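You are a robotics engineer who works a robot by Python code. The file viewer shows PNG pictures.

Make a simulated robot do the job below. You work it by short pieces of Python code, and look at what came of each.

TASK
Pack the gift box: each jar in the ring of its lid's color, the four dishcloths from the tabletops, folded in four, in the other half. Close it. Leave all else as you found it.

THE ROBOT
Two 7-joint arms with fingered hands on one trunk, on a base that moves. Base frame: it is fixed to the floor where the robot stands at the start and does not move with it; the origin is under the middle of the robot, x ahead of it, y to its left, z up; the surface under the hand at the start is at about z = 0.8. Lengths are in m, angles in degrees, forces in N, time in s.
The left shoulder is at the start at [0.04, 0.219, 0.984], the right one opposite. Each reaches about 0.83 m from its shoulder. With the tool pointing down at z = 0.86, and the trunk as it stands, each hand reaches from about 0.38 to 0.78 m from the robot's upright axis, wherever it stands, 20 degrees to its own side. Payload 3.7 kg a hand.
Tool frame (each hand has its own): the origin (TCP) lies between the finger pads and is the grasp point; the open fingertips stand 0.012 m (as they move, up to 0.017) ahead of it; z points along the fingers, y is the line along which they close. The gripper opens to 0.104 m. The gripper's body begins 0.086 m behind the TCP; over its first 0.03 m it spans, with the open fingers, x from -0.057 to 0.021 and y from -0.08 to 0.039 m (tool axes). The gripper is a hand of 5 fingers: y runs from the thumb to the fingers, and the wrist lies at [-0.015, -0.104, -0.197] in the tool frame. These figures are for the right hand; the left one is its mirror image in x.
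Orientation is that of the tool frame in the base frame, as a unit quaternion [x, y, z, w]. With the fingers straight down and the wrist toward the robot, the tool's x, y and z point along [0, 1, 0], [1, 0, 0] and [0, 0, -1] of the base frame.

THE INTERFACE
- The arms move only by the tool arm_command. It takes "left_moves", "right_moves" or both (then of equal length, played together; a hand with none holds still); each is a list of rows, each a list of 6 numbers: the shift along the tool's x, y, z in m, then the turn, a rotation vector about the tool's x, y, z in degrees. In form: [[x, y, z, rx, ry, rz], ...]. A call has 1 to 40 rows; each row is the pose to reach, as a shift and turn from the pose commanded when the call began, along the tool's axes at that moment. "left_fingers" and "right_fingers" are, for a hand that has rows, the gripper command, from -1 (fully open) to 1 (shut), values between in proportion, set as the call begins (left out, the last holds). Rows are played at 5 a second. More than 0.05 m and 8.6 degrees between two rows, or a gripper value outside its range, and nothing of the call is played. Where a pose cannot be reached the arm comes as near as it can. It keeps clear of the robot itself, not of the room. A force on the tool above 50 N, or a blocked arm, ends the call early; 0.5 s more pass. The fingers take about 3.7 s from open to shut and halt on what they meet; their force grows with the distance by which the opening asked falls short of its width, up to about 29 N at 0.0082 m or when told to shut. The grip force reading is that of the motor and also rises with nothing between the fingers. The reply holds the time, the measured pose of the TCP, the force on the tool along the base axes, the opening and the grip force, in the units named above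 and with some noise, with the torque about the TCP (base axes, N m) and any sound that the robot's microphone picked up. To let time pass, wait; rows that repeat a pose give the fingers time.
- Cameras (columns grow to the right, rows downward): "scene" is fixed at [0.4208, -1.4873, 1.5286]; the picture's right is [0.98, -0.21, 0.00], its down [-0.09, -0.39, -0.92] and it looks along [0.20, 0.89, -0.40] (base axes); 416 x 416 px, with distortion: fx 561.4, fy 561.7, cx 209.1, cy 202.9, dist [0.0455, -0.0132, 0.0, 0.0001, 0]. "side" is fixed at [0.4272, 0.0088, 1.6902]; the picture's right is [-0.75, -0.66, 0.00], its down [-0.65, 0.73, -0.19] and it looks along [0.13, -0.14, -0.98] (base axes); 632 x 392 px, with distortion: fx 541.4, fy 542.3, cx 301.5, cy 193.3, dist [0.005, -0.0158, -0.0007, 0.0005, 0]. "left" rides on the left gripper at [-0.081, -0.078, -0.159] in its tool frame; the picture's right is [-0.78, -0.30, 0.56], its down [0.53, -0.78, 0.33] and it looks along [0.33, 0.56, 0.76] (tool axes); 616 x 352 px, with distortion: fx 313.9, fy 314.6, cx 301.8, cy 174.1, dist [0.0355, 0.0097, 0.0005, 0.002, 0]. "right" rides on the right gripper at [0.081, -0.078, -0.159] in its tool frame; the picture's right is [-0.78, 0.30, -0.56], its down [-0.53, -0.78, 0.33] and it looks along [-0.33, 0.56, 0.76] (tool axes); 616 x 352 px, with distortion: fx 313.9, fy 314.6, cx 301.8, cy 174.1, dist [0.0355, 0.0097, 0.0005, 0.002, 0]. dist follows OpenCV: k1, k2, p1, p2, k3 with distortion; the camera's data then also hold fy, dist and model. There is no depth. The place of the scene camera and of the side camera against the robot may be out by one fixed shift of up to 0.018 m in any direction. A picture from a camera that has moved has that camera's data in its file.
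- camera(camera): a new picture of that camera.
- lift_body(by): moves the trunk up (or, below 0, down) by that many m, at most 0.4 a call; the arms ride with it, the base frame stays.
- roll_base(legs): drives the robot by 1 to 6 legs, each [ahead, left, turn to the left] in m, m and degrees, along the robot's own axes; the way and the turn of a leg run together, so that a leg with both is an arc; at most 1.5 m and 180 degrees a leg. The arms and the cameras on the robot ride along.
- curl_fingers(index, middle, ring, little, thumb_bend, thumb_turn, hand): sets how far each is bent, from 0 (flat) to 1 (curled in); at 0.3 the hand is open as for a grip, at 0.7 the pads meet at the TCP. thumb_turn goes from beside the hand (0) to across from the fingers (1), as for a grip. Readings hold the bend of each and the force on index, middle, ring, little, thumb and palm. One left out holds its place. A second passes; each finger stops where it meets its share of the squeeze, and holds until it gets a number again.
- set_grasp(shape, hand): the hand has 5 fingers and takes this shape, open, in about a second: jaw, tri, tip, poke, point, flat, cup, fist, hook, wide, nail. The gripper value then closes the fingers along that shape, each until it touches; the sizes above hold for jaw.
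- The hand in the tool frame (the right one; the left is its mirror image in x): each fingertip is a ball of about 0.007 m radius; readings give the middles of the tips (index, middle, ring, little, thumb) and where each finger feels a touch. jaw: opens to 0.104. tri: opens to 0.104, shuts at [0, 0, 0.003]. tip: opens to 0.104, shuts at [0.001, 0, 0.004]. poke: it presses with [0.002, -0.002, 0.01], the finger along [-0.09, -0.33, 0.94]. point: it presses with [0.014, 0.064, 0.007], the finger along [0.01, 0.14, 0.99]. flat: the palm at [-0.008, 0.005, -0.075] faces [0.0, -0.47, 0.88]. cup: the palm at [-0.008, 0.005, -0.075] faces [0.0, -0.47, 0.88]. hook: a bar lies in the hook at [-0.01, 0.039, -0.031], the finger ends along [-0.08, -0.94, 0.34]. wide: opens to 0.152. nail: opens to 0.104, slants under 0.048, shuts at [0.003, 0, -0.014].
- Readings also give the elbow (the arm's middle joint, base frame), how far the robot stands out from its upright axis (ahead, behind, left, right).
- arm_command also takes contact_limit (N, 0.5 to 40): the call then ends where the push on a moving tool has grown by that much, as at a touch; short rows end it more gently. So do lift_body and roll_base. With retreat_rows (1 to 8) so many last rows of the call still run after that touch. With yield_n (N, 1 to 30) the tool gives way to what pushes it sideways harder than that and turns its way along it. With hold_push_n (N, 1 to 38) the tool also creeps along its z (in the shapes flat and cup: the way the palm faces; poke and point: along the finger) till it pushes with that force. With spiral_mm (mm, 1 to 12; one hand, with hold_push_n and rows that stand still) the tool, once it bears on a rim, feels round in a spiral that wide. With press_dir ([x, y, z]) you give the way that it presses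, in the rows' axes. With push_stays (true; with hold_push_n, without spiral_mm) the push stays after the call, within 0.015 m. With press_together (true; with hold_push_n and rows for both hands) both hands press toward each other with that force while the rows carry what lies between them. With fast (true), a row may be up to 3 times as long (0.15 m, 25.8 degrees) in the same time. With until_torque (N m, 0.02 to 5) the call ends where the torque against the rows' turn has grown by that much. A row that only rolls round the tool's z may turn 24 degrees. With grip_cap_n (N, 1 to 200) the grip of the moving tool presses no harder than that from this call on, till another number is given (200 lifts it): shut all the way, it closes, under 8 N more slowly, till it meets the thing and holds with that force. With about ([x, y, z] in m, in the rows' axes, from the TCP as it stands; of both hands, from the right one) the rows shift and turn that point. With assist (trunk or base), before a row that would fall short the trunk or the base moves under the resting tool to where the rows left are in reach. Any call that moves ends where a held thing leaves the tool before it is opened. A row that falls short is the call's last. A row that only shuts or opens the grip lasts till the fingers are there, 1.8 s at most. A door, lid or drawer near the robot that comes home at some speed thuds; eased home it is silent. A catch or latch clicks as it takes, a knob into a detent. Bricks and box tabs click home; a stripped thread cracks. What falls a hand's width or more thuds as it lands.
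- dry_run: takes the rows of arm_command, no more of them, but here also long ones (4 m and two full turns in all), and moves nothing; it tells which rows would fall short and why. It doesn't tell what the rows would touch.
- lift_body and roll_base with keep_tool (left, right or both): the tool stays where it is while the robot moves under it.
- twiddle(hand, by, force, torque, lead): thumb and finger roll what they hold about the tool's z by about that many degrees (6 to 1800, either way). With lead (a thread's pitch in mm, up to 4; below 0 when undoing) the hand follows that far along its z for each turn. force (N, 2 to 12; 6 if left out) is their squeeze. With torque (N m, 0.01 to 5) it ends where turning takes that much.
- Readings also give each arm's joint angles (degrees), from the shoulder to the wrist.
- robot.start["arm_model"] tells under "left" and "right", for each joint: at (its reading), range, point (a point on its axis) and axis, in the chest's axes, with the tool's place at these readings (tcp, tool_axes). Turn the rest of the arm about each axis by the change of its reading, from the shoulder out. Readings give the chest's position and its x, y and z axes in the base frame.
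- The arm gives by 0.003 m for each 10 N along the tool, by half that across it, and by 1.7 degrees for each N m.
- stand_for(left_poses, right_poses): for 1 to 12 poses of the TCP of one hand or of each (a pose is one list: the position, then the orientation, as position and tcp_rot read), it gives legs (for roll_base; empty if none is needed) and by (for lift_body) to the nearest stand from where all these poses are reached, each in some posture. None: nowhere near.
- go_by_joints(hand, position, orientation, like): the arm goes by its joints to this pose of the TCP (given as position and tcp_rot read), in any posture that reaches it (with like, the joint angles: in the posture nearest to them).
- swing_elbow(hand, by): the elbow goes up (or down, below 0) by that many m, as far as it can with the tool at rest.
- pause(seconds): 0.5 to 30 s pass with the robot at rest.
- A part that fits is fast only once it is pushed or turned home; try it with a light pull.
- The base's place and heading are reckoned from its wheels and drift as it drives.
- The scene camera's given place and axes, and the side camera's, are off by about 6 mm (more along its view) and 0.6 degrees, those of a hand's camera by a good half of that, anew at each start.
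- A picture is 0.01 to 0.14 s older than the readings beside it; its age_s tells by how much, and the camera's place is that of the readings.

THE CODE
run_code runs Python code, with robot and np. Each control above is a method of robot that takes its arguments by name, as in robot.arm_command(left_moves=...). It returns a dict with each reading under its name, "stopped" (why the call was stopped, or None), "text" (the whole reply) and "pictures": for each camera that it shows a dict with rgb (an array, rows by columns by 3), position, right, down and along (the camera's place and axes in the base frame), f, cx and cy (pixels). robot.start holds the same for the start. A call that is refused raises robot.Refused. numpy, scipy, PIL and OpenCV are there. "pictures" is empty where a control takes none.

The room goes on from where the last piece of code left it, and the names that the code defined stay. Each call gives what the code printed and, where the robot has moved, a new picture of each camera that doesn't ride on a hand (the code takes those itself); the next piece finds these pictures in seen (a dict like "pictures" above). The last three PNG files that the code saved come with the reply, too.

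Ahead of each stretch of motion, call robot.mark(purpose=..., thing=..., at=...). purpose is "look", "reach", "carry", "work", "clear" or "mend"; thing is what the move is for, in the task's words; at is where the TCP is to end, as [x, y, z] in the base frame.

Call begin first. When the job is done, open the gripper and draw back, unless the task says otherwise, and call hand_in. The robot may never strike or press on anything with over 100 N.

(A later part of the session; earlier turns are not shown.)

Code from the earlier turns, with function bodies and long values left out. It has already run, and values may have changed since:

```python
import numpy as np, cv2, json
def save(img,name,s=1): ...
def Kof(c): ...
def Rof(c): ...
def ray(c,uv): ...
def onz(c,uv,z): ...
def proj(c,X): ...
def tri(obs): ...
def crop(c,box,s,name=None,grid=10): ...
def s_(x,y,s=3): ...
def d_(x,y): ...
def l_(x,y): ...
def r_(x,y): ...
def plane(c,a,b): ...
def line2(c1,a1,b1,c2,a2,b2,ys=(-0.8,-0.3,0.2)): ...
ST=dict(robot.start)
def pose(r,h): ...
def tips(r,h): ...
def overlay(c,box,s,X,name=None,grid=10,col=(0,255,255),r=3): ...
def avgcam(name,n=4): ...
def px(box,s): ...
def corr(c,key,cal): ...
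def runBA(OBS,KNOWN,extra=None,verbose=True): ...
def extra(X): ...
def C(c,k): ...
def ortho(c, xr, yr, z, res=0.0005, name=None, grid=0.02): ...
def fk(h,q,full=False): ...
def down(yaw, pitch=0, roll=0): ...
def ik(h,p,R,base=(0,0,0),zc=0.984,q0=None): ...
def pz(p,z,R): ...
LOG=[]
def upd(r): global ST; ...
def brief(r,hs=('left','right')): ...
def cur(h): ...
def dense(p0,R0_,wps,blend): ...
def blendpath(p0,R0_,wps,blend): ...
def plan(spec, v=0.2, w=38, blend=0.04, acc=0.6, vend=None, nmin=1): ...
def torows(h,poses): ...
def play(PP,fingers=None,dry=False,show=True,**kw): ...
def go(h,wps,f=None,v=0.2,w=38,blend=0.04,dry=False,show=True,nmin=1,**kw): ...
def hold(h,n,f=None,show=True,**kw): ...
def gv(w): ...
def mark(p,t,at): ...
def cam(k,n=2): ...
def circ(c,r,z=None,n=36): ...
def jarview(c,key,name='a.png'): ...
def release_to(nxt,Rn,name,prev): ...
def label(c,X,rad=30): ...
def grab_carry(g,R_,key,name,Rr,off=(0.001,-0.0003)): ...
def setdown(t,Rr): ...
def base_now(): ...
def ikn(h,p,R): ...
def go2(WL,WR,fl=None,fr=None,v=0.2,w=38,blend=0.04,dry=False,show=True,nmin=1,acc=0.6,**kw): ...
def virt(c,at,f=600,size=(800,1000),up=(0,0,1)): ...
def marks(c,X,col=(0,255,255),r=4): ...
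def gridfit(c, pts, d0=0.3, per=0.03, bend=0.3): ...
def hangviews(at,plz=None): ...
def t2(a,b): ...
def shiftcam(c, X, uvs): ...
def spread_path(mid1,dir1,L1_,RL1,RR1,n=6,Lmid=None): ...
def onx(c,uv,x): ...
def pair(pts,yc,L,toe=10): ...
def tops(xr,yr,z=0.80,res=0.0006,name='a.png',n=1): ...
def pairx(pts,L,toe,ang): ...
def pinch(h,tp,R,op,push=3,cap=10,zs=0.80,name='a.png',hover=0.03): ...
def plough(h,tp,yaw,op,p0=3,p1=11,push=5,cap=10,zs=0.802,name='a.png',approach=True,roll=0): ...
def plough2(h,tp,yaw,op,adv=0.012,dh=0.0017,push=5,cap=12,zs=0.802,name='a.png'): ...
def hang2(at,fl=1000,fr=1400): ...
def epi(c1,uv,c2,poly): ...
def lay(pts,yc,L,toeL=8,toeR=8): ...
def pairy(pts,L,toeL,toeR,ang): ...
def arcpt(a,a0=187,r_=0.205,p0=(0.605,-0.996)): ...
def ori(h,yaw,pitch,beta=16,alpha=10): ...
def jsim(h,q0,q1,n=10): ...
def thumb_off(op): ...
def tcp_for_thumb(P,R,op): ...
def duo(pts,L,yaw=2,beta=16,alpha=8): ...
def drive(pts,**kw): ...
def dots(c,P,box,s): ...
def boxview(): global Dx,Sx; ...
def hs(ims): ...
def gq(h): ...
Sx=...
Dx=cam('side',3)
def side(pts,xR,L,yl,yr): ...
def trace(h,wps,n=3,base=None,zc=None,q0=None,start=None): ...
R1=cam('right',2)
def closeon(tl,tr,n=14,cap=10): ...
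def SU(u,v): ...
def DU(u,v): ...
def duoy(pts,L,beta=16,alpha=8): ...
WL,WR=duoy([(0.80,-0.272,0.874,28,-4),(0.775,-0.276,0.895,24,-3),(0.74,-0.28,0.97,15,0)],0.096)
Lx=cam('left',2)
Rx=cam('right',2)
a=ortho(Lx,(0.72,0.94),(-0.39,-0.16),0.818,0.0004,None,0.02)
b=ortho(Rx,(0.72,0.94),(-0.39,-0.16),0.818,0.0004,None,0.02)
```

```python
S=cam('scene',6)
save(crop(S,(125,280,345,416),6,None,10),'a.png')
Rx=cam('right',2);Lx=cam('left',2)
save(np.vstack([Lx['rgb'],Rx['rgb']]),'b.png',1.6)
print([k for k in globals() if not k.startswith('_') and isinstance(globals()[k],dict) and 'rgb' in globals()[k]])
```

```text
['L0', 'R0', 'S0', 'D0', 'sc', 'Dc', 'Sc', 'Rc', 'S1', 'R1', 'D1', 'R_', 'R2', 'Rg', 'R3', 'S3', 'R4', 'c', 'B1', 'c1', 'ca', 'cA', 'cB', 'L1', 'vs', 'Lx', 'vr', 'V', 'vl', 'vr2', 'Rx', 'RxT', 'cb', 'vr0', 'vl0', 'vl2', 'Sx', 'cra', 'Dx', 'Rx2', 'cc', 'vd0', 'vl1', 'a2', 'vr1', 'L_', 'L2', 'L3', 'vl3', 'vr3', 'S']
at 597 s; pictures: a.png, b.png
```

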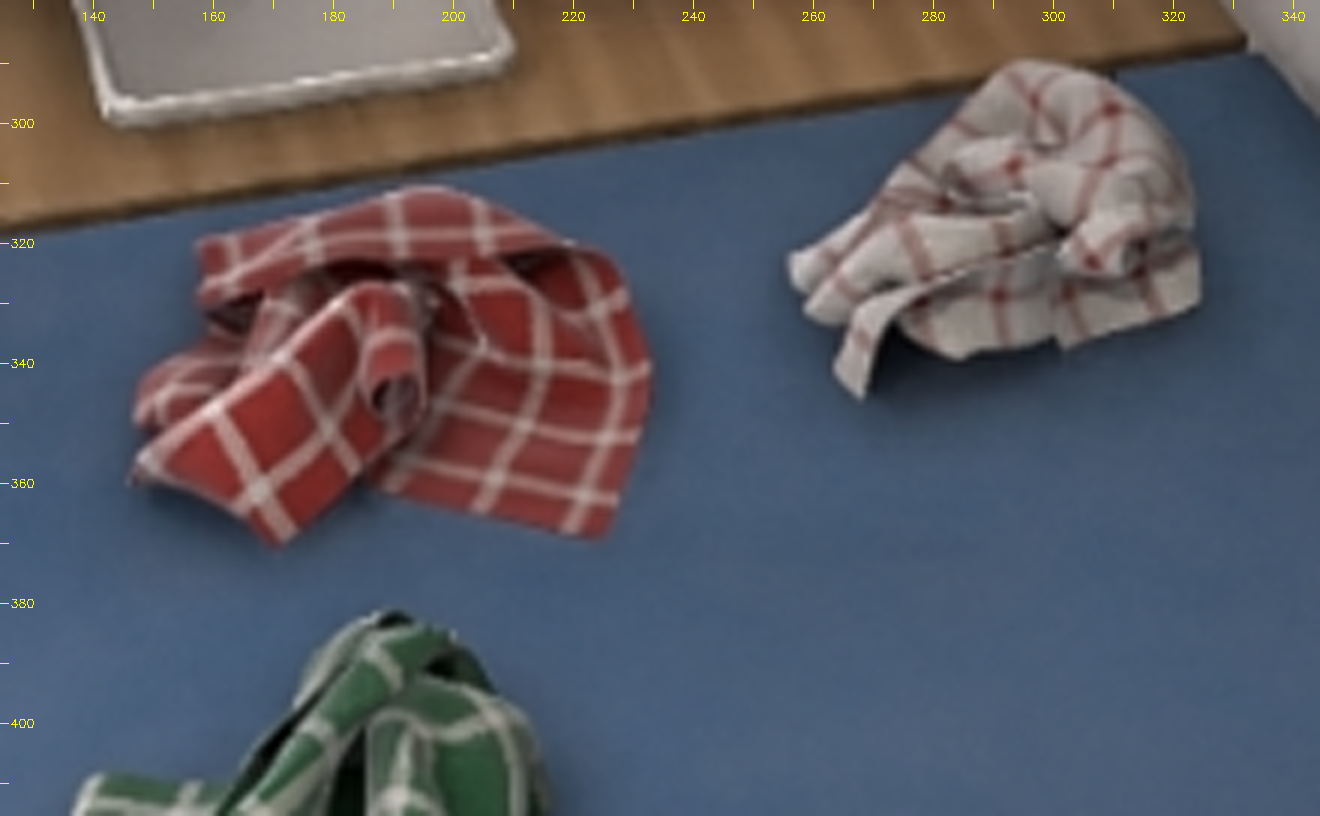

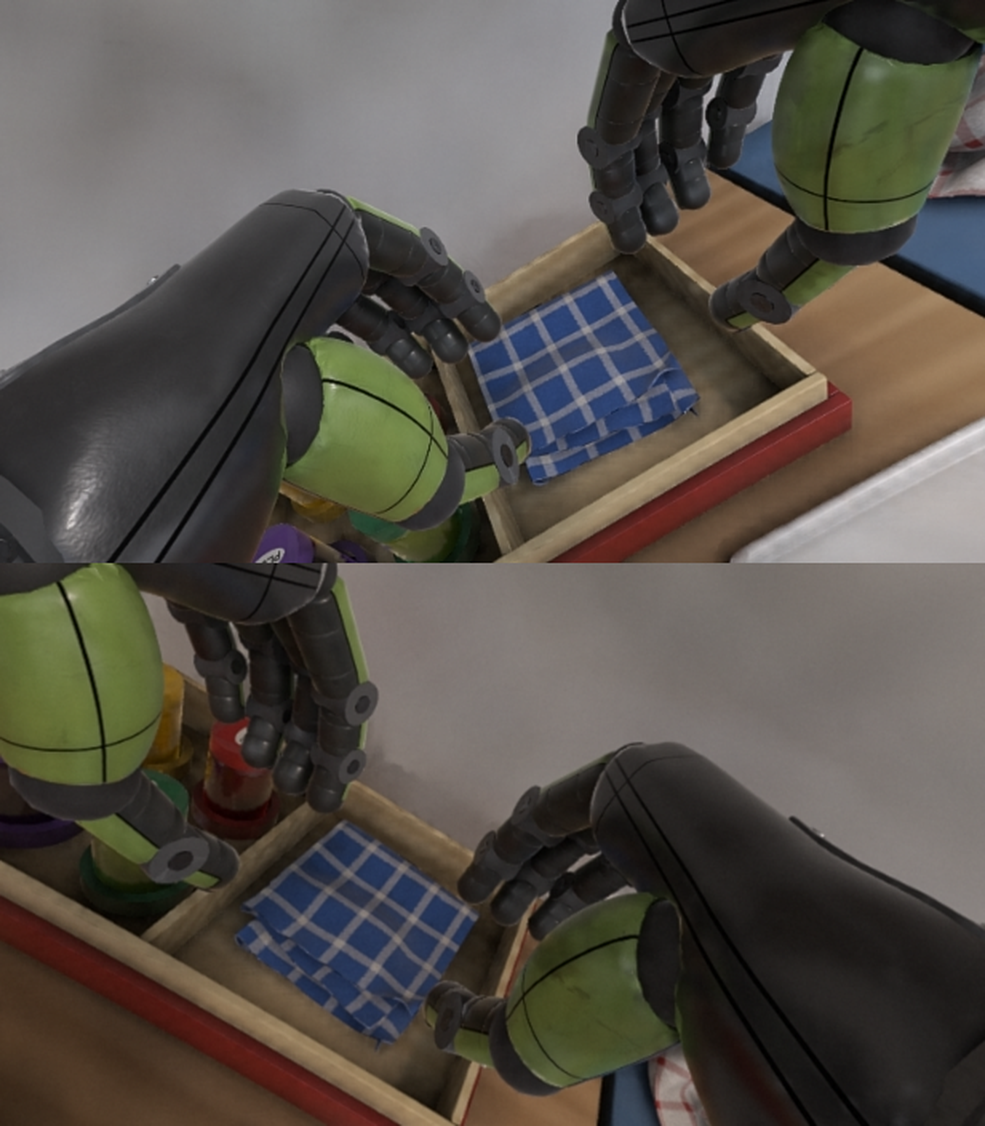

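```python
D=cam('side',4)
a=ortho(S,(0.46,0.72),(-0.72,-0.44),0.81,0.0004,None,0.02);b=ortho(D,(0.46,0.72),(-0.72,-0.44),0.81,0.0004,None,0.02)
save(np.hstack([a,b]),'a.png')
save(crop(S,(135,300,245,380),12,None,10),'b.png')
for n,uv in dict(A=(225,369),B=(171,370),C=(146,359),curl=(190,345),e1=(185,360),e2=(233,342)).items(): print(n,onz(S,uv,0.803),onz(S,uv,0.82))
```

```text
A [ 0.6469 -0.6731  0.803 ] [ 0.6418 -0.6923  0.82  ]
B [ 0.5473 -0.6529  0.803 ] [ 0.5446 -0.6726  0.82  ]
C [ 0.5052 -0.6113  0.803 ] [ 0.5035 -0.632   0.82  ]
curl [ 0.596  -0.5893  0.803 ] [ 0.5922 -0.6105  0.82  ]
e1 [ 0.578  -0.6312  0.803 ] [ 0.5746 -0.6514  0.82  ]
e2 [ 0.6823 -0.5995  0.803 ] [ 0.6764 -0.6204  0.82  ]
at 597 s; pictures: a.png, b.png
```

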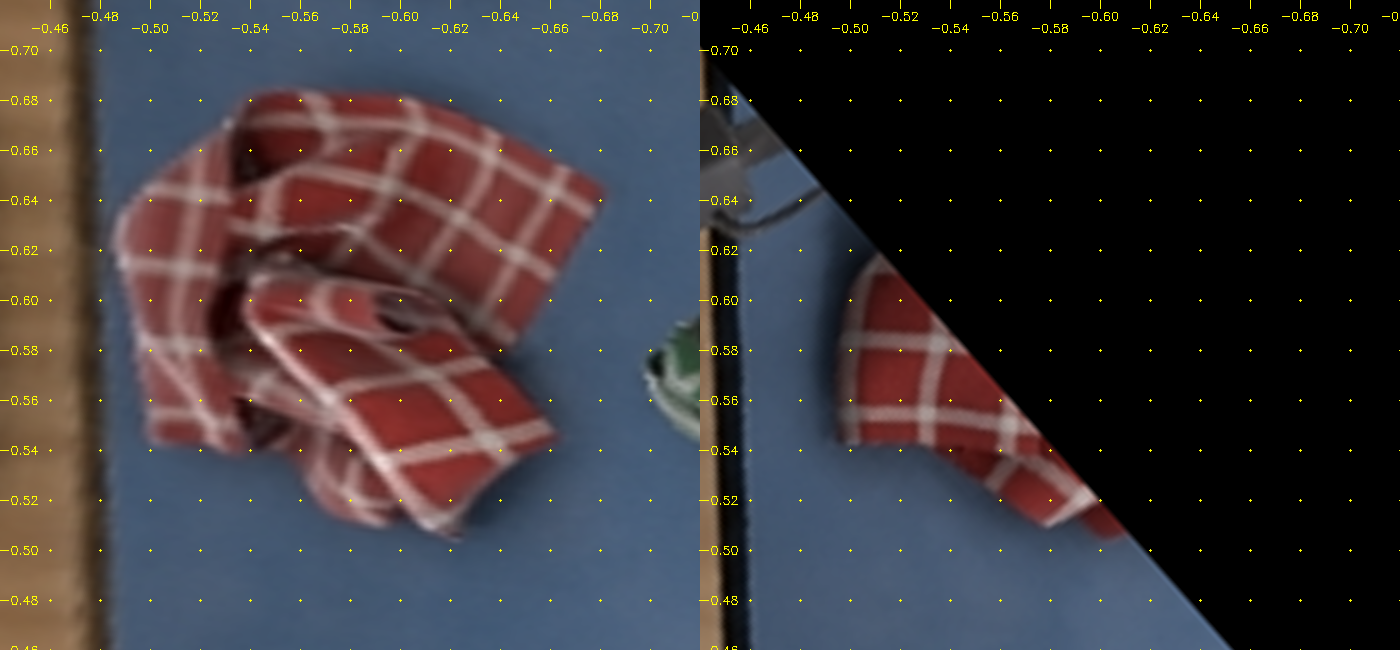

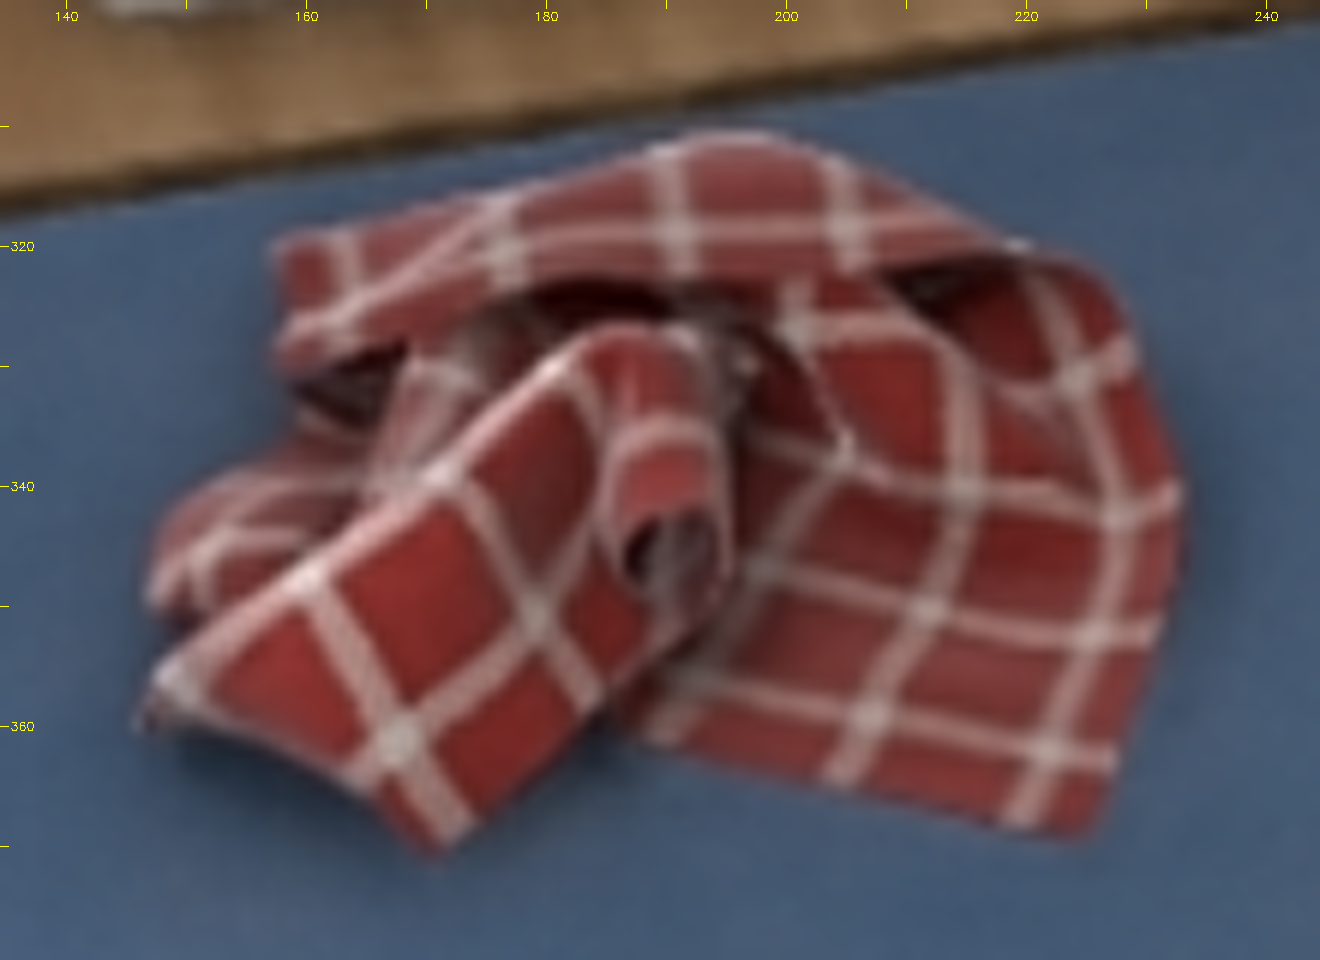

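```python
b=base_now()
mark('reach','green dishcloth',[0.50,-0.83,1.0])
r=go2([((b[0]+0.45,b[1]+0.10,1.0),down(-10,0))],[((b[0]+0.45,b[1]-0.12,1.0),down(10,0))],fl=gv(0.045),fr=gv(0.045),v=0.2)
r=drive([(0.06,-0.40,0),(0.05,-0.85,0)])
Lx,Rx=tops((0.42,0.72),(-1.03,-0.68),0.81,0.0005,'a.png',2)
save(np.vstack([Lx['rgb'],Rx['rgb']]),'b.png',1.6)
```

```text
t 598.9 stopped: None base [0.1137, -0.2255, -0.3] chest z 1.1333
  left [ 0.5661 -0.1235  1.0004] yaw -9.8 z [ 0. -0. -1.] F [-0.5, -1.0, -0.2] w 0.0449 gf 0.0 [0.1, 0.0, 0.1, 0.1, 0.0, 0.1] 
     q [75.5, 37.5, -59.6, 123.4, 55.8, -99.7, 63.0] elb [0.414, 0.173, 1.078]
  right [ 0.5665 -0.3426  1.0001] yaw 10.0 z [ 0.  0. -1.] F [0.5, 0.0, -0.4] w 0.0446 gf 0.1 [0.0, 0.0, 0.1, 0.0, 0.1, 0.0] 
     q [127.5, 40.7, -120.2, 123.6, 73.4, -58.8, 78.1] elb [0.356, -0.6369, 1.279]
  >> left joints allow a turn about the tool's z of: [220.0, -140.0]
  >> right joints allow a turn about the tool's z of: [140.0, -220.0]
  >> stops so far: 1
t 602.8 stopped: None base [0.0451, -0.8607, -0.3] chest z 1.1334
  left [ 0.4969 -0.7583  0.9997] yaw -9.7 z [ 0.  0. -1.] F [-0.4, -1.1, -0.1] w 0.0449 gf 0.0 [0.1, 0.0, 0.0, 0.1, 0.1, 0.0] 
     q [75.4, 37.8, -59.6, 123.4, 55.8, -99.6, 62.7] elb [0.342, -0.4599, 1.0779]
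  right [ 0.4972 -0.9783  0.9997] yaw 10.2 z [ 0.  0. -1.] F [0.5, -0.2, -0.8] w 0.0446 gf 0.1 [0.0, 0.0, 0.1, 0.0, 0.0, 0.0] 
     q [127.6, 40.1, -120.1, 123.4, 73.7, -59.1, 78.0] elb [0.2892, -1.27, 1.281]
  >> stops so far: 1
at 603 s; pictures: scene, side, a.png, b.png
```

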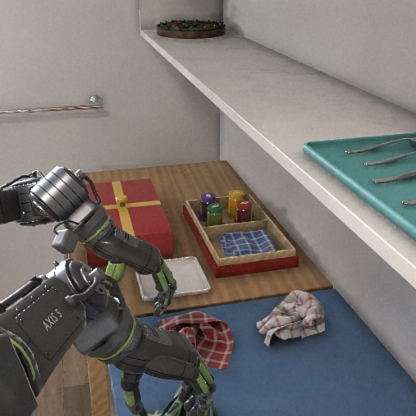

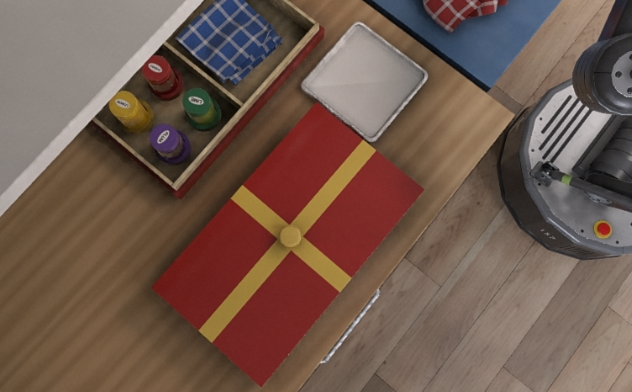

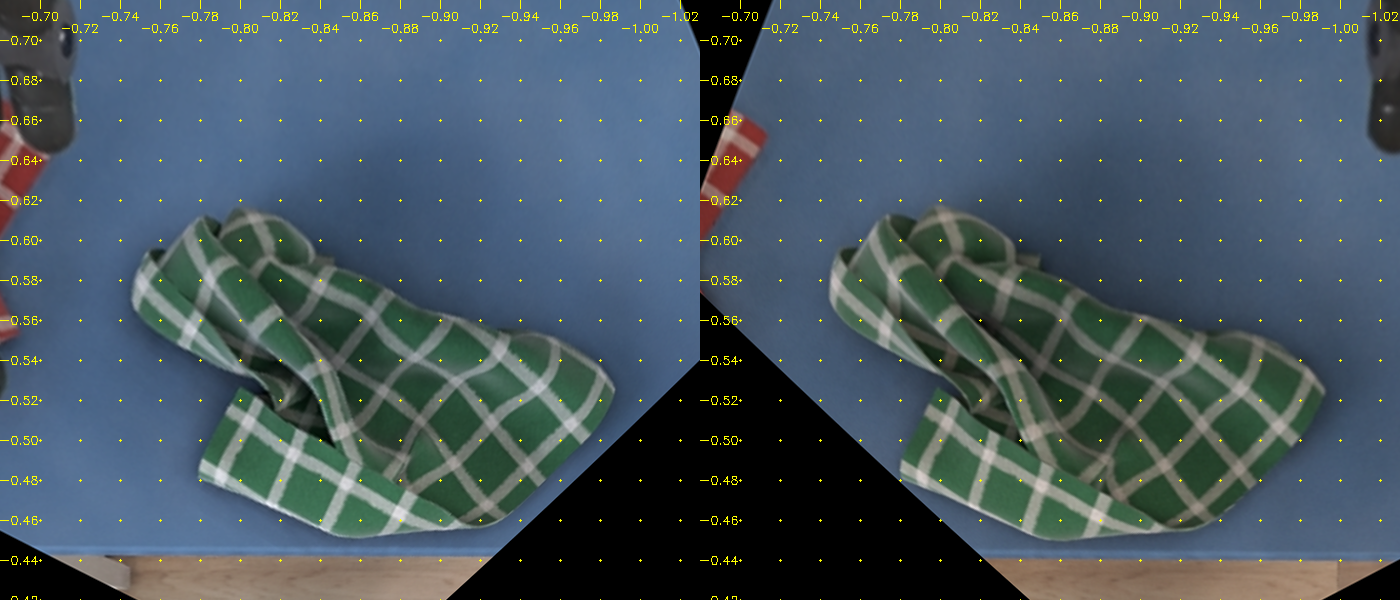

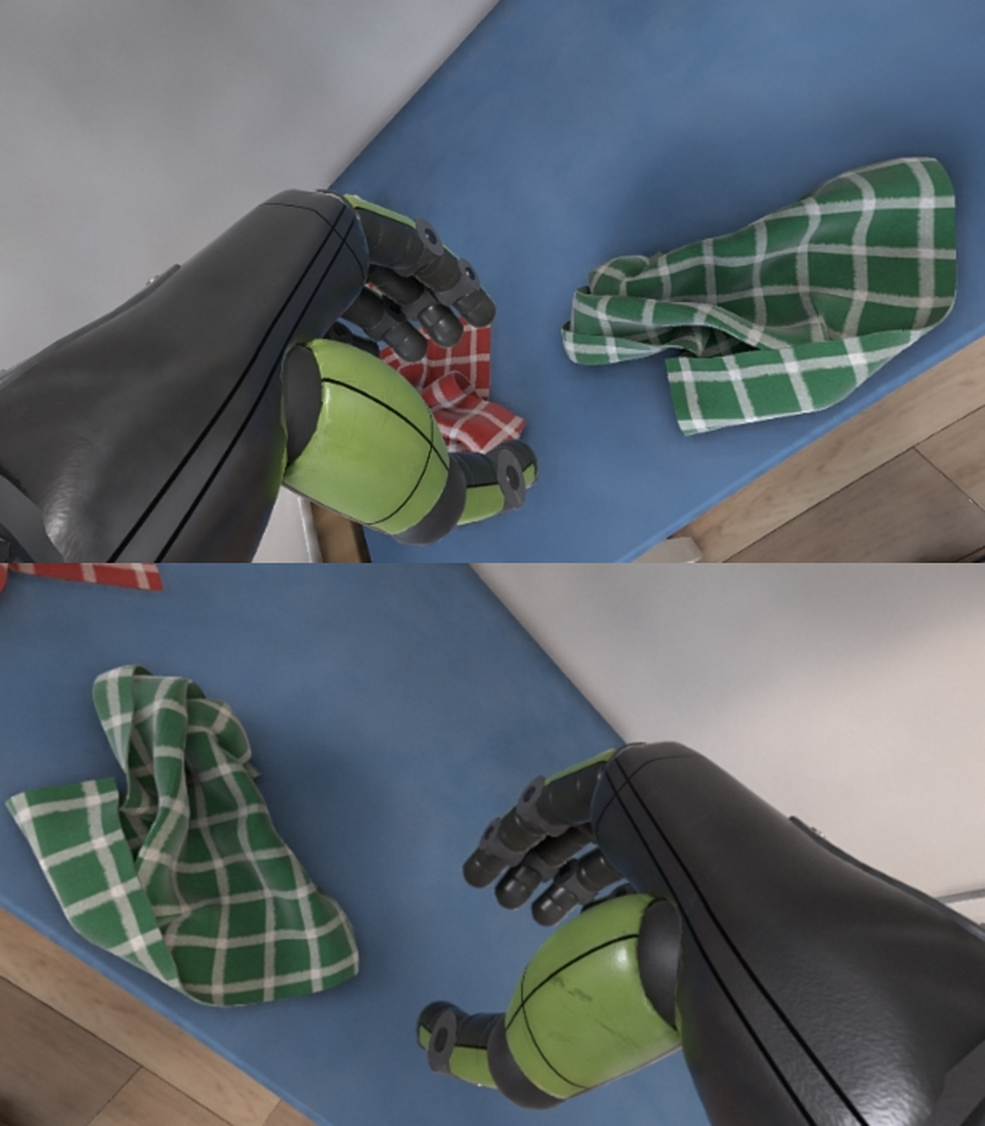

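```python
Lg=cam('left',4);Rg=cam('right',4)
at=(0.52,-0.87,0.81)
vl=virt(Lg,at,1150,(750,900),up=(1,0,0));vr=virt(Rg,at,1150,(750,900),up=(1,0,0))
vl=virt(Lg,at,1300,(1100,750),up=(1,0,0));vr=virt(Rg,at,1300,(1100,750),up=(1,0,0))
save(vl['rgb'],'a.png');save(vr['rgb'],'b.png')
print(Lg['position'],Rg['position'])
```

```text
[ 0.407  -0.828   1.1561] [ 0.4075 -0.9135  1.1576]
at 603 s; pictures: a.png, b.png
```

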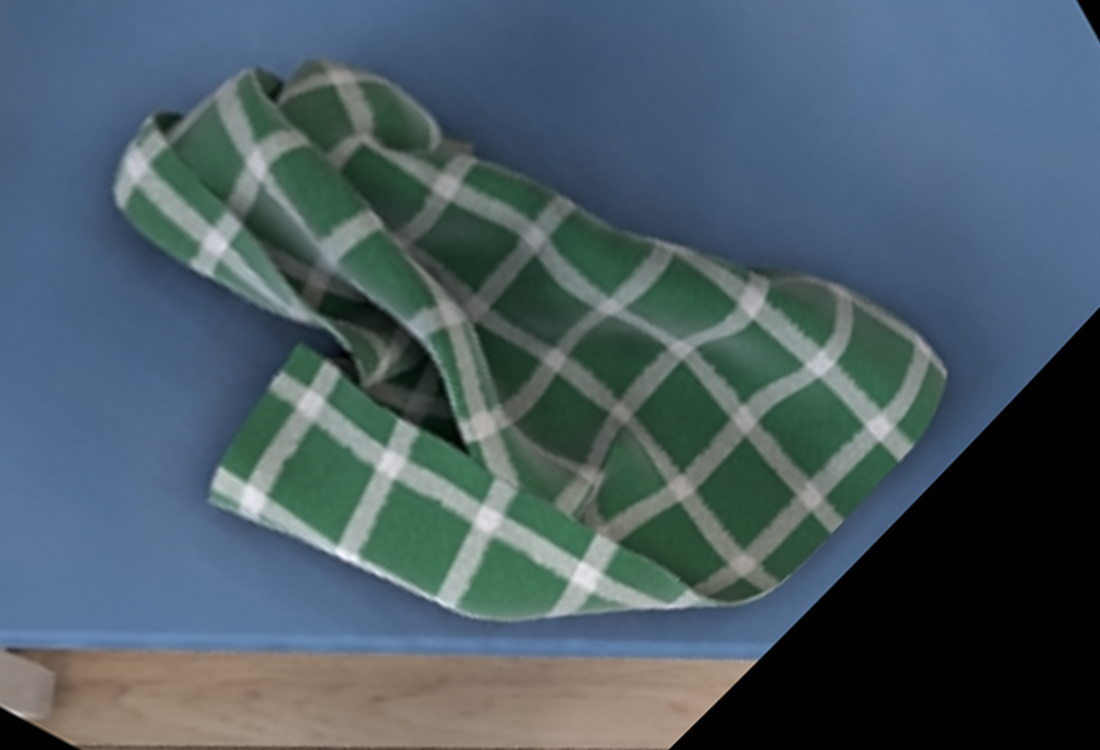

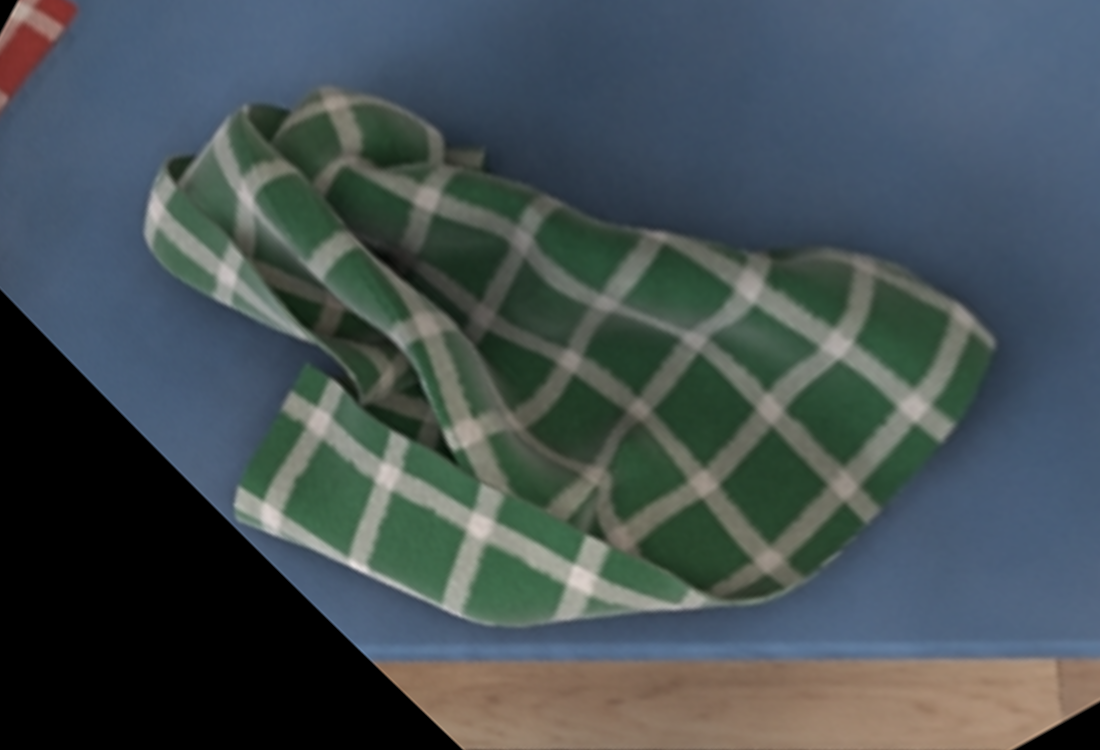

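```python
save(crop(R1,(0,40,110,160),8,None,10),'a.png')
P={'G2':((299,343),(307,364)),'G2b':((210,498),(236,516)),'x1':((313,403),(320,420)),'x2':((392,461),(388,474)),'x3':((488,520),(480,527)),'x1b':((251,500),(270,520)),'G1':((946,374),(995,346)),'x8':((882,430),(915,407)),'x7':((810,497),(847,486)),'x8b':((822,365),(835,343)),'x9':((925,350),(965,322)),'e8':((908,452),(947,435)),'und':((375,383),(370,402)),'G4':((472,143),(486,149))}
for k,(u1,u2) in P.items():
    X,e=tri([(vl,u1),(vr,u2)]);print(k,X.round(4),e[0])
print(tri([(vl,(300,648)),(vr,(300,655))]))
print(onz(vl,(300,635),0.8),onz(vr,(700,645),0.8))
```

```text
G2 [ 0.5248 -0.8003  0.8146] 0.0002
G2b [ 0.4833 -0.7784  0.804 ] 0.0002
x1 [ 0.508  -0.805   0.8143] 0.0001
x2 [ 0.4906 -0.8268  0.8203] 0.0005
x3 [ 0.4755 -0.8524  0.8199] 0.0005
x1b [ 0.4818 -0.7896  0.8071] 0.0008
G1 [ 0.5319 -0.9975  0.7871] 0.0008
x8 [ 0.5113 -0.972   0.7951] 0.0001
x7 [ 0.4929 -0.9532  0.7809] 0.0007
x8b [ 0.5262 -0.9496  0.8099] 0.0
x9 [ 0.5372 -0.9884  0.7938] 0.0007
e8 [ 0.5044 -0.9805  0.7928] 0.0011
und [ 0.5109 -0.8215  0.8229] 0.0008
G4 [ 0.6007 -0.8476  0.7935] 0.0004
(array([ 0.4419, -0.8059,  0.823 ]), [0.0002, 0.0002])
[ 0.4479 -0.8041  0.8   ] [ 0.4453 -0.9094  0.8   ]
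at 603 s; pictures: a.png
```

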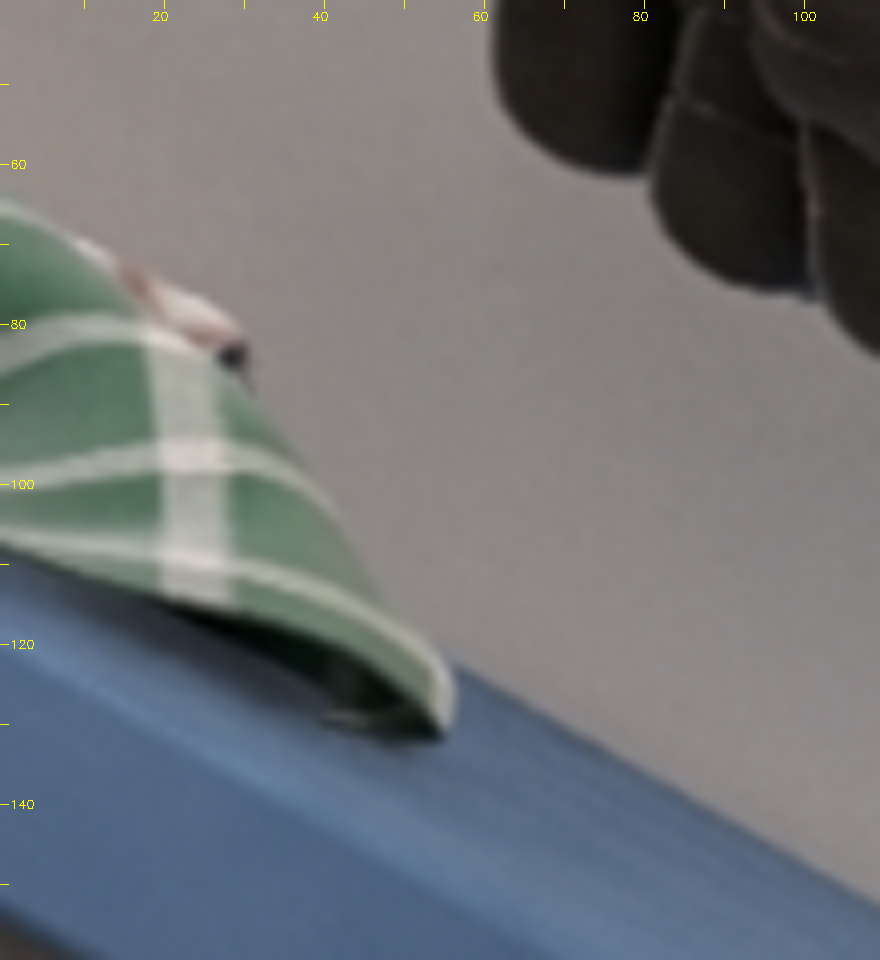

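```python
for yaw,pt in [(-114,35),(-100,35),(-90,35),(-100,45)]:
    R=down(yaw,pt)
    print(yaw,pt);trace('left',[((0.53,-0.72,0.92),down(yaw+20,pt-10)),((0.51,-0.77,0.84),R),((0.50,-0.81,0.83),R)],5)
for l in LOG:
    if 430<l.get('time_s',0)<546 and 'left_position' in l:
        s=''
        for h in ('left','right'):
            p,R=pose(l,h);s+=' | %s y%s z%s w%.3f'%(np.round(p,3),R.apply([0,1,0]).round(2),R.apply([0,0,1]).round(2),l[h+'_gripper_width'])
        print(l['time_s'],np.round(l['robot x, y, heading'],2),s)
```

```text
-114 35
left [ 0.53 -0.72  0.92] [ 51.  41. -39.  82. 115. -81. -67.] 0 [ 0.29 -0.44  0.99]
left [ 0.51 -0.77  0.84] [ 50.  25. -44.  57. 119. -96. -92.] 0 [ 0.32 -0.52  0.96]
left [ 0.5  -0.81  0.83] [ 48.  23. -45.  61. 117. -91. -90.] 0 [ 0.32 -0.53  0.95]
-100 35
left [ 0.53 -0.72  0.92] [ 46.  48. -40.  94. 111. -64. -56.] 0 [ 0.26 -0.41  0.99]
left [ 0.51 -0.77  0.84] [ 42.  33. -42.  73. 120. -79. -84.] 0 [ 0.28 -0.48  0.94]
left [ 0.5  -0.81  0.83] [ 41.  30. -44.  76. 117. -74. -82.] 0 [ 0.28 -0.49  0.93]
-90 35
left [ 0.53 -0.72  0.92] [ 45.  54. -43. 102. 106. -52. -45.] 0 [ 0.24 -0.4   1.  ]
left [ 0.51 -0.77  0.84] [ 38.  39. -42.  83. 120. -66. -78.] 0 [ 0.26 -0.45  0.94]
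left [ 0.5  -0.81  0.83] [ 37.  36. -44.  86. 116. -61. -76.] 0 [ 0.26 -0.47  0.93]
-100 45
left [ 0.53 -0.72  0.92] [ 39.  47. -34.  92. 119. -63. -65.] 0 [ 0.24 -0.42  0.97]
left [ 0.51 -0.77  0.84] [ 39.  30. -37.  66. 126. -84. -90.] 0 [ 0.28 -0.49  0.93]
left [ 0.5  -0.81  0.83] [ 37.  27. -38.  69. 123. -79. -89.] 0 [ 0.27 -0.51  0.91]
430.9 [ 0.13 -0.23 -1.  ]  | [0.588 0.021 1.097] y[ 0.98 -0.2   0.01] z[-0.13 -0.63 -0.77] w0.049 | [ 0.701 -0.194  0.855] y[ 0.98 -0.    0.21] z[ 0.21 -0.01 -0.98] w0.038
434.8 [ 0.13 -0.23 -1.  ]  | [0.588 0.021 1.097] y[ 0.98 -0.2   0.01] z[-0.13 -0.63 -0.77] w0.049 | [ 0.701 -0.194  0.854] y[0.98 0.   0.21] z[ 0.21 -0.01 -0.98] w0.000
438.6 [ 0.13 -0.23 -1.  ]  | [ 0.59  -0.101  1.1  ] y[ 0.99 -0.11 -0.  ] z[-0.1  -0.93 -0.34] w0.049 | [ 0.615 -0.28   1.205] y[ 0.96 -0.    0.27] z[ 0.25  0.37 -0.89] w0.000
444.9 [ 0.13 -0.23 -1.  ]  | [ 0.598 -0.216  1.18 ] y[ 0.02 -0.1   0.99] z[ 0.13 -0.99 -0.1 ] w0.038 | [ 0.615 -0.281  1.205] y[ 0.96 -0.    0.27] z[ 0.25  0.37 -0.89] w0.000
446.9 [ 0.13 -0.23 -1.  ]  | [ 0.599 -0.215  1.18 ] y[ 0.02 -0.1   0.99] z[ 0.14 -0.98 -0.1 ] w0.038 | [ 0.615 -0.281  1.204] y[ 0.96 -0.    0.27] z[ 0.25  0.37 -0.89] w0.000
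454.0 [ 0.13 -0.23 -1.  ]  | [ 0.599 -0.215  1.18 ] y[ 0.02 -0.1   0.99] z[ 0.14 -0.99 -0.1 ] w0.000 | [ 0.615 -0.281  1.204] y[ 0.96 -0.    0.27] z[ 0.25  0.37 -0.89] w0.000
455.6 [ 0.13 -0.23 -1.  ]  | [ 0.599 -0.215  1.18 ] y[ 0.02 -0.1   0.99] z[ 0.14 -0.99 -0.1 ] w0.000 | [ 0.615 -0.281  1.204] y[ 0.96 -0.    0.27] z[ 0.25  0.37 -0.89] w0.000
464.4 [  0.13  -0.8  -49.1 ]  | [ 0.457 -1.137  1.181] y[-0.06 -0.08  0.99] z[-0.64 -0.76 -0.1 ] w0.000 | [ 0.419 -1.193  1.204] y[ 0.64 -0.72  0.27] z[ 0.44  0.05 -0.89] w0.000
469.3 [  0.13  -0.8  -49.1 ]  | [ 0.544 -1.136  1.191] y[-0.06 -0.08  0.99] z[-0.65 -0.76 -0.1 ] w0.000 | [ 0.505 -1.192  1.214] y[ 0.64 -0.72  0.27] z[ 0.44  0.05 -0.89] w0.000
470.9 [  0.13  -0.8  -49.1 ]  | [ 0.543 -1.136  1.191] y[-0.06 -0.08  0.99] z[-0.65 -0.76 -0.1 ] w0.000 | [ 0.505 -1.192  1.214] y[ 0.64 -0.72  0.27] z[ 0.44  0.05 -0.89] w0.034
478.8 [  0.13  -0.8  -49.1 ]  | [ 0.566 -1.12   1.215] y[ 0.56 -0.83  0.08] z[ 0.05 -0.07 -1.  ] w0.000 | [ 0.456 -1.224  0.996] y[ 0.71 -0.71 -0.  ] z[ 0.67  0.67 -0.31] w0.034
482.9 [  0.13  -0.8  -49.1 ]  | [ 0.566 -1.12   1.215] y[ 0.56 -0.83  0.08] z[ 0.05 -0.07 -1.  ] w0.000 | [ 0.445 -1.175  1.088] y[ 0.38 -0.93 -0.  ] z[ 0.92  0.37 -0.14] w0.021
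484.9 [  0.13  -0.8  -49.1 ]  | [ 0.566 -1.12   1.214] y[ 0.56 -0.83  0.08] z[ 0.05 -0.07 -1.  ] w0.000 | [ 0.49  -1.172  1.088] y[ 0.38 -0.93  0.  ] z[ 0.92  0.37 -0.14] w0.021
486.4 [  0.13  -0.8  -49.1 ]  | [ 0.566 -1.12   1.214] y[ 0.56 -0.83  0.08] z[ 0.05 -0.07 -1.  ] w0.000 | [ 0.486 -1.165  1.089] y[ 0.38 -0.93  0.  ] z[ 0.92  0.37 -0.14] w0.000
488.2 [  0.13  -0.8  -49.1 ]  | [ 0.566 -1.12   1.213] y[ 0.56 -0.83  0.08] z[ 0.05 -0.07 -1.  ] w0.000 | [ 0.493 -1.19   1.031] y[ 0.57 -0.82 -0.  ] z[ 0.8   0.56 -0.23] w0.000
491.9 [  0.13  -0.8  -49.1 ]  | [ 0.566 -1.12   1.215] y[ 0.56 -0.82  0.08] z[ 0.05 -0.07 -1.  ] w0.000 | [ 0.494 -1.19   1.034] y[ 0.57 -0.82 -0.  ] z[ 0.8   0.55 -0.24] w0.031
493.8 [  0.13  -0.8  -49.1 ]  | [ 0.566 -1.12   1.215] y[ 0.56 -0.83  0.08] z[ 0.05 -0.07 -1.  ] w0.000 | [ 0.455 -1.219  0.996] y[ 0.65 -0.76  0.01] z[ 0.74  0.63 -0.24] w0.031
503.5 [  0.13  -0.8  -49.1 ]  | [ 0.536 -1.115  1.215] y[-0.71 -0.71  0.05] z[-0.04 -0.04 -1.  ] w0.000 | [ 0.455 -1.22   0.996] y[ 0.65 -0.76  0.01] z[ 0.74  0.63 -0.24] w0.031
515.6 [  0.13  -0.8  -49.1 ]  | [ 0.536 -1.115  1.215] y[-0.71 -0.71  0.05] z[-0.03 -0.04 -1.  ] w0.000 | [ 0.456 -1.152  1.012] y[ 0.91 -0.42  0.  ] z[ 0.41  0.89 -0.18] w0.021
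524.3 [  0.13  -0.8  -49.1 ]  | [ 0.536 -1.114  1.215] y[-0.71 -0.71  0.05] z[-0.03 -0.04 -1.  ] w0.000 | [ 0.481 -1.118  1.   ] y[ 0.56 -0.83  0.  ] z[ 0.82  0.56 -0.14] w0.032
530.9 [  0.13  -0.8  -49.1 ]  | [ 0.537 -1.114  1.215] y[-0.71 -0.71  0.05] z[-0.04 -0.04 -1.  ] w0.000 | [ 0.497 -1.111  0.991] y[ 0.38 -0.92  0.  ] z[ 0.92  0.38 -0.04] w0.032
534.9 [  0.13  -0.8  -49.1 ]  | [ 0.537 -1.114  1.215] y[-0.71 -0.71  0.05] z[-0.04 -0.04 -1.  ] w0.000 | [ 0.497 -1.111  0.991] y[ 0.38 -0.92  0.  ] z[ 0.92  0.38 -0.04] w0.000
542.4 [  0.13  -0.8  -49.1 ]  | [ 0.655 -1.186  1.125] y[ 0.03 -0.88  0.47] z[ 0.02 -0.47 -0.88] w0.000 | [ 0.436 -1.193  1.125] y[ 0.32 -0.87  0.37] z[ 0.13 -0.35 -0.93] w0.000
at 603 s; pictures: none, as the robot has not moved
```

```python
Rg1=down(-105,38);op=0.04
p=tcp_for_thumb((0.512,-0.762,0.822),Rg1,op);print(p)
mark('reach','green dishcloth',p.round(3).tolist())
W=[((0.53,-0.75,0.93),down(-80,22)),(p,Rg1)]
go('left',W,dry=True)
r=go('left',W,f=gv(op),v=0.15)
La=cam('left',3);Ra=cam('right',2)
va=virt(La,(0.505,-0.80,0.825),1100,(1100,750))
save(va['rgb'],'a.png');save(np.vstack([La['rgb'],Ra['rgb']]),'b.png',1.6)
print(tips(ST,'left').round(4))
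```

```text
[ 0.5067 -0.7817  0.8411]
16 every row is in reach
left fingertips at the last pose, as now bent (base frame): [[0.494, -0.804, 0.856], [0.511, -0.809, 0.856], [0.528, -0.811, 0.86], [0.543, -0.809, 0.87], [0.513, -0.759, 0.82]]
t 606.8 stopped: None base [0.0449, -0.8577, -0.2] chest z 1.1329
  left [ 0.5078 -0.7808  0.8405] yaw -105.2 z [-0.16 -0.6  -0.79] F [-0.6, 2.9, 1.7] w 0.0396 gf 0.1 [0.0, 0.0, 0.1, 0.1, 0.0, 0.0] 
     q [46.0, 31.1, -46.8, 67.7, 125.3, -82.2, -88.9] elb [0.297, -0.4891, 0.949]
  >> left joints allow a turn about the tool's z of: [90.0, -70.0]
  >> stops so far: 1
[[ 0.4955 -0.8021  0.8541]
 [ 0.5117 -0.8072  0.8545]
 [ 0.5288 -0.8096  0.8575]
 [ 0.5439 -0.8074  0.8685]
 [ 0.5122 -0.7605  0.8207]]
at 607 s; pictures: scene, side, a.png, b.png
```

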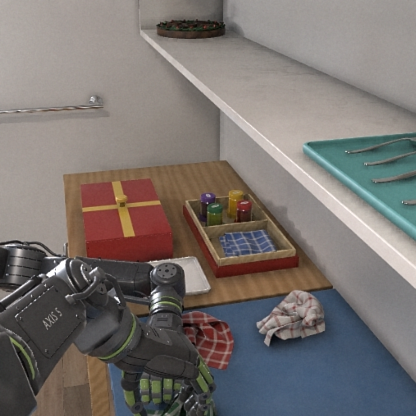

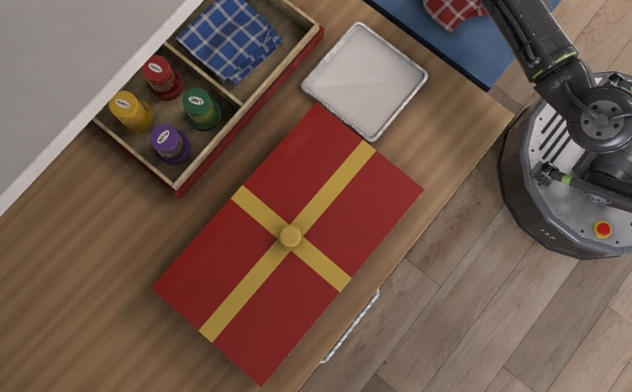

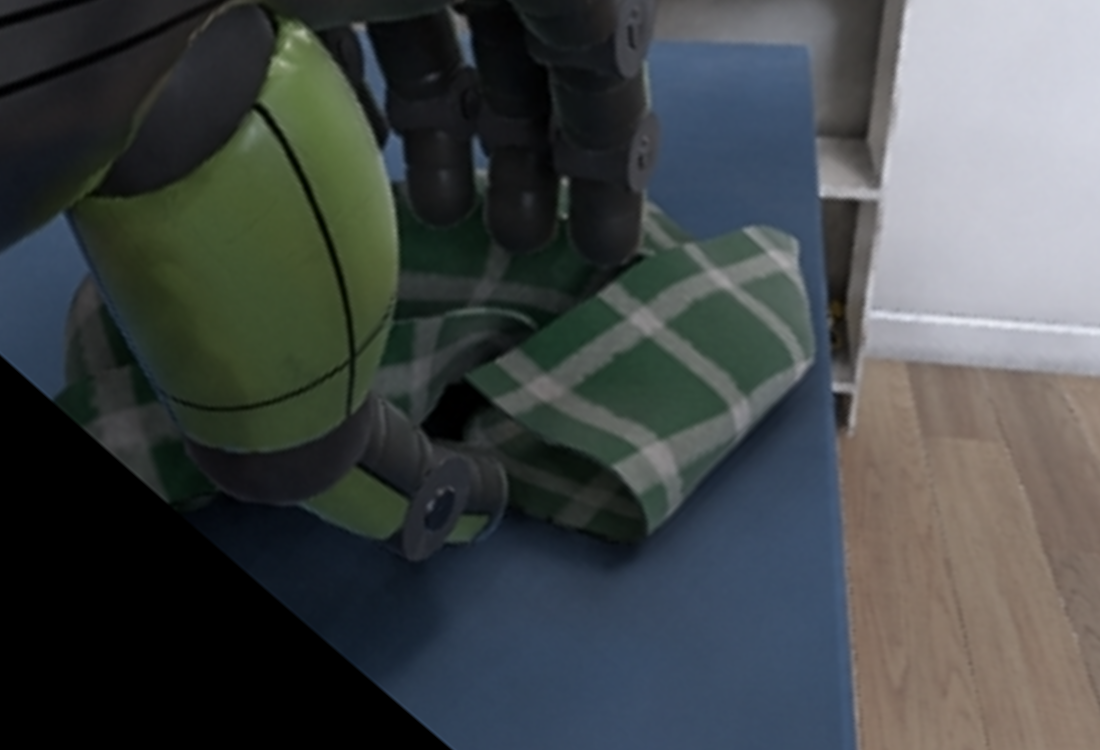

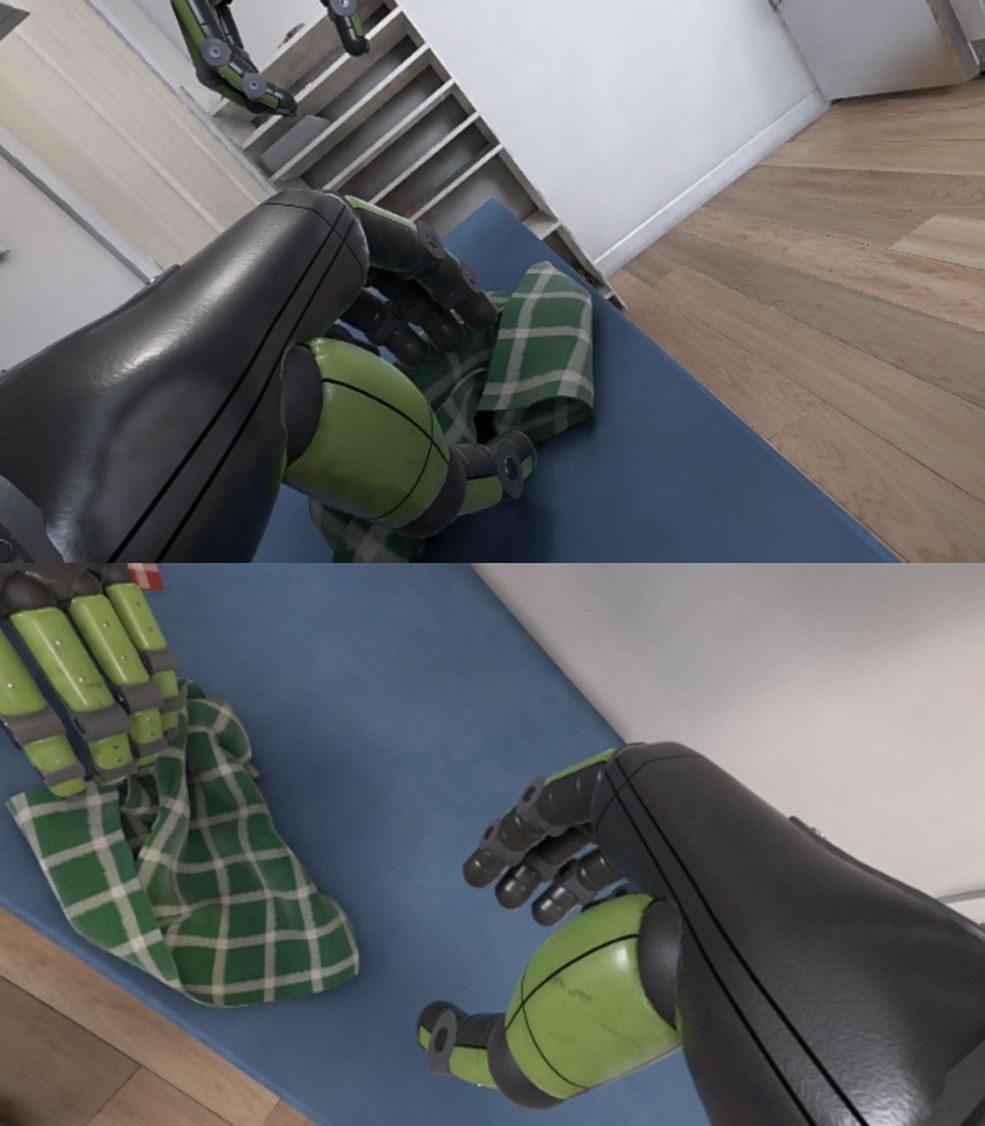

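```python
P={'G2':((299,343),(465,376)),'e1':((277,383),(503,407)),'x1':((313,403),(535,390)),'x2':((392,461),(641,319)),'x1b':((251,500),(660,452)),'e2':((218,478),(620,470)),'G2b':((210,500),(648,535)),'l1':((328,362),(502,357))}
for k,(u1,u2) in P.items():
    X,e=tri([(vl,u1),(va,u2)]);print(k,X.round(4),e[0])
for uv in [(600,538),(550,522),(505,505),(470,440)]: print(onz(va,uv,0.803))
print(proj(va,tips(ST,'left')).round(0))
```

```text
G2 [ 0.5224 -0.8009  0.8227] 0.0002
e1 [ 0.5127 -0.7954  0.8192] 0.0008
x1 [ 0.508  -0.8052  0.8186] 0.0011
x2 [ 0.4899 -0.8268  0.8272] 0.0005
x1b [ 0.4814 -0.7905  0.8153] 0.0006
e2 [ 0.4874 -0.7816  0.8156] 0.001
G2b [ 0.4827 -0.7785  0.8046] 0.0002
l1 [ 0.5168 -0.8089  0.8239] 0.0
[ 0.4913 -0.7782  0.803 ]
[ 0.5014 -0.7817  0.803 ]
[ 0.5112 -0.786   0.803 ]
[ 0.5246 -0.8103  0.803 ]
[[602. 232.]
 [523. 217.]
 [440. 194.]
 [358. 137.]
 [462. 493.]]
at 607 s; pictures: none, as the robot has not moved
```

```python
Rg1=down(-113,38)
W=[(tcp_for_thumb((0.510,-0.776,0.8135),down(-110,38),op),down(-110,38)),(tcp_for_thumb((0.499,-0.807,0.814),Rg1,op),Rg1)]
r=go('left',W,v=0.04,blend=0.008,contact_limit=4)
La=cam('left',3);Ra=cam('right',2)
va=virt(La,(0.505,-0.80,0.825),1100,(900,700));vb=virt(Ra,(0.505,-0.80,0.825),1800,(600,700),up=(1,0,0))
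save(np.hstack([va['rgb'],vb['rgb']]),'a.png')
print(tips(ST,'left').round(4))
```

```text
t 609.2 stopped: None base [0.0449, -0.8577, -0.2] chest z 1.1329
  left [ 0.4919 -0.8255  0.8327] yaw -113.1 z [-0.24 -0.57 -0.79] F [-0.2, 0.0, -0.2] w 0.0396 gf 0.0 [0.1, 0.0, 0.0, 0.0, 0.0, 0.0] 
     q [47.9, 24.0, -49.4, 64.0, 123.0, -85.8, -90.6] elb [0.315, -0.5252, 0.9452]
  >> left joints allow a turn about the tool's z of: [90.0, -70.0]
  >> stops so far: 1
[[ 0.4768 -0.8449  0.8463]
 [ 0.4922 -0.8522  0.8468]
 [ 0.5088 -0.8568  0.8498]
 [ 0.5239 -0.8567  0.8608]
 [ 0.499  -0.8061  0.8129]]
at 609 s; pictures: scene, side, a.png
```

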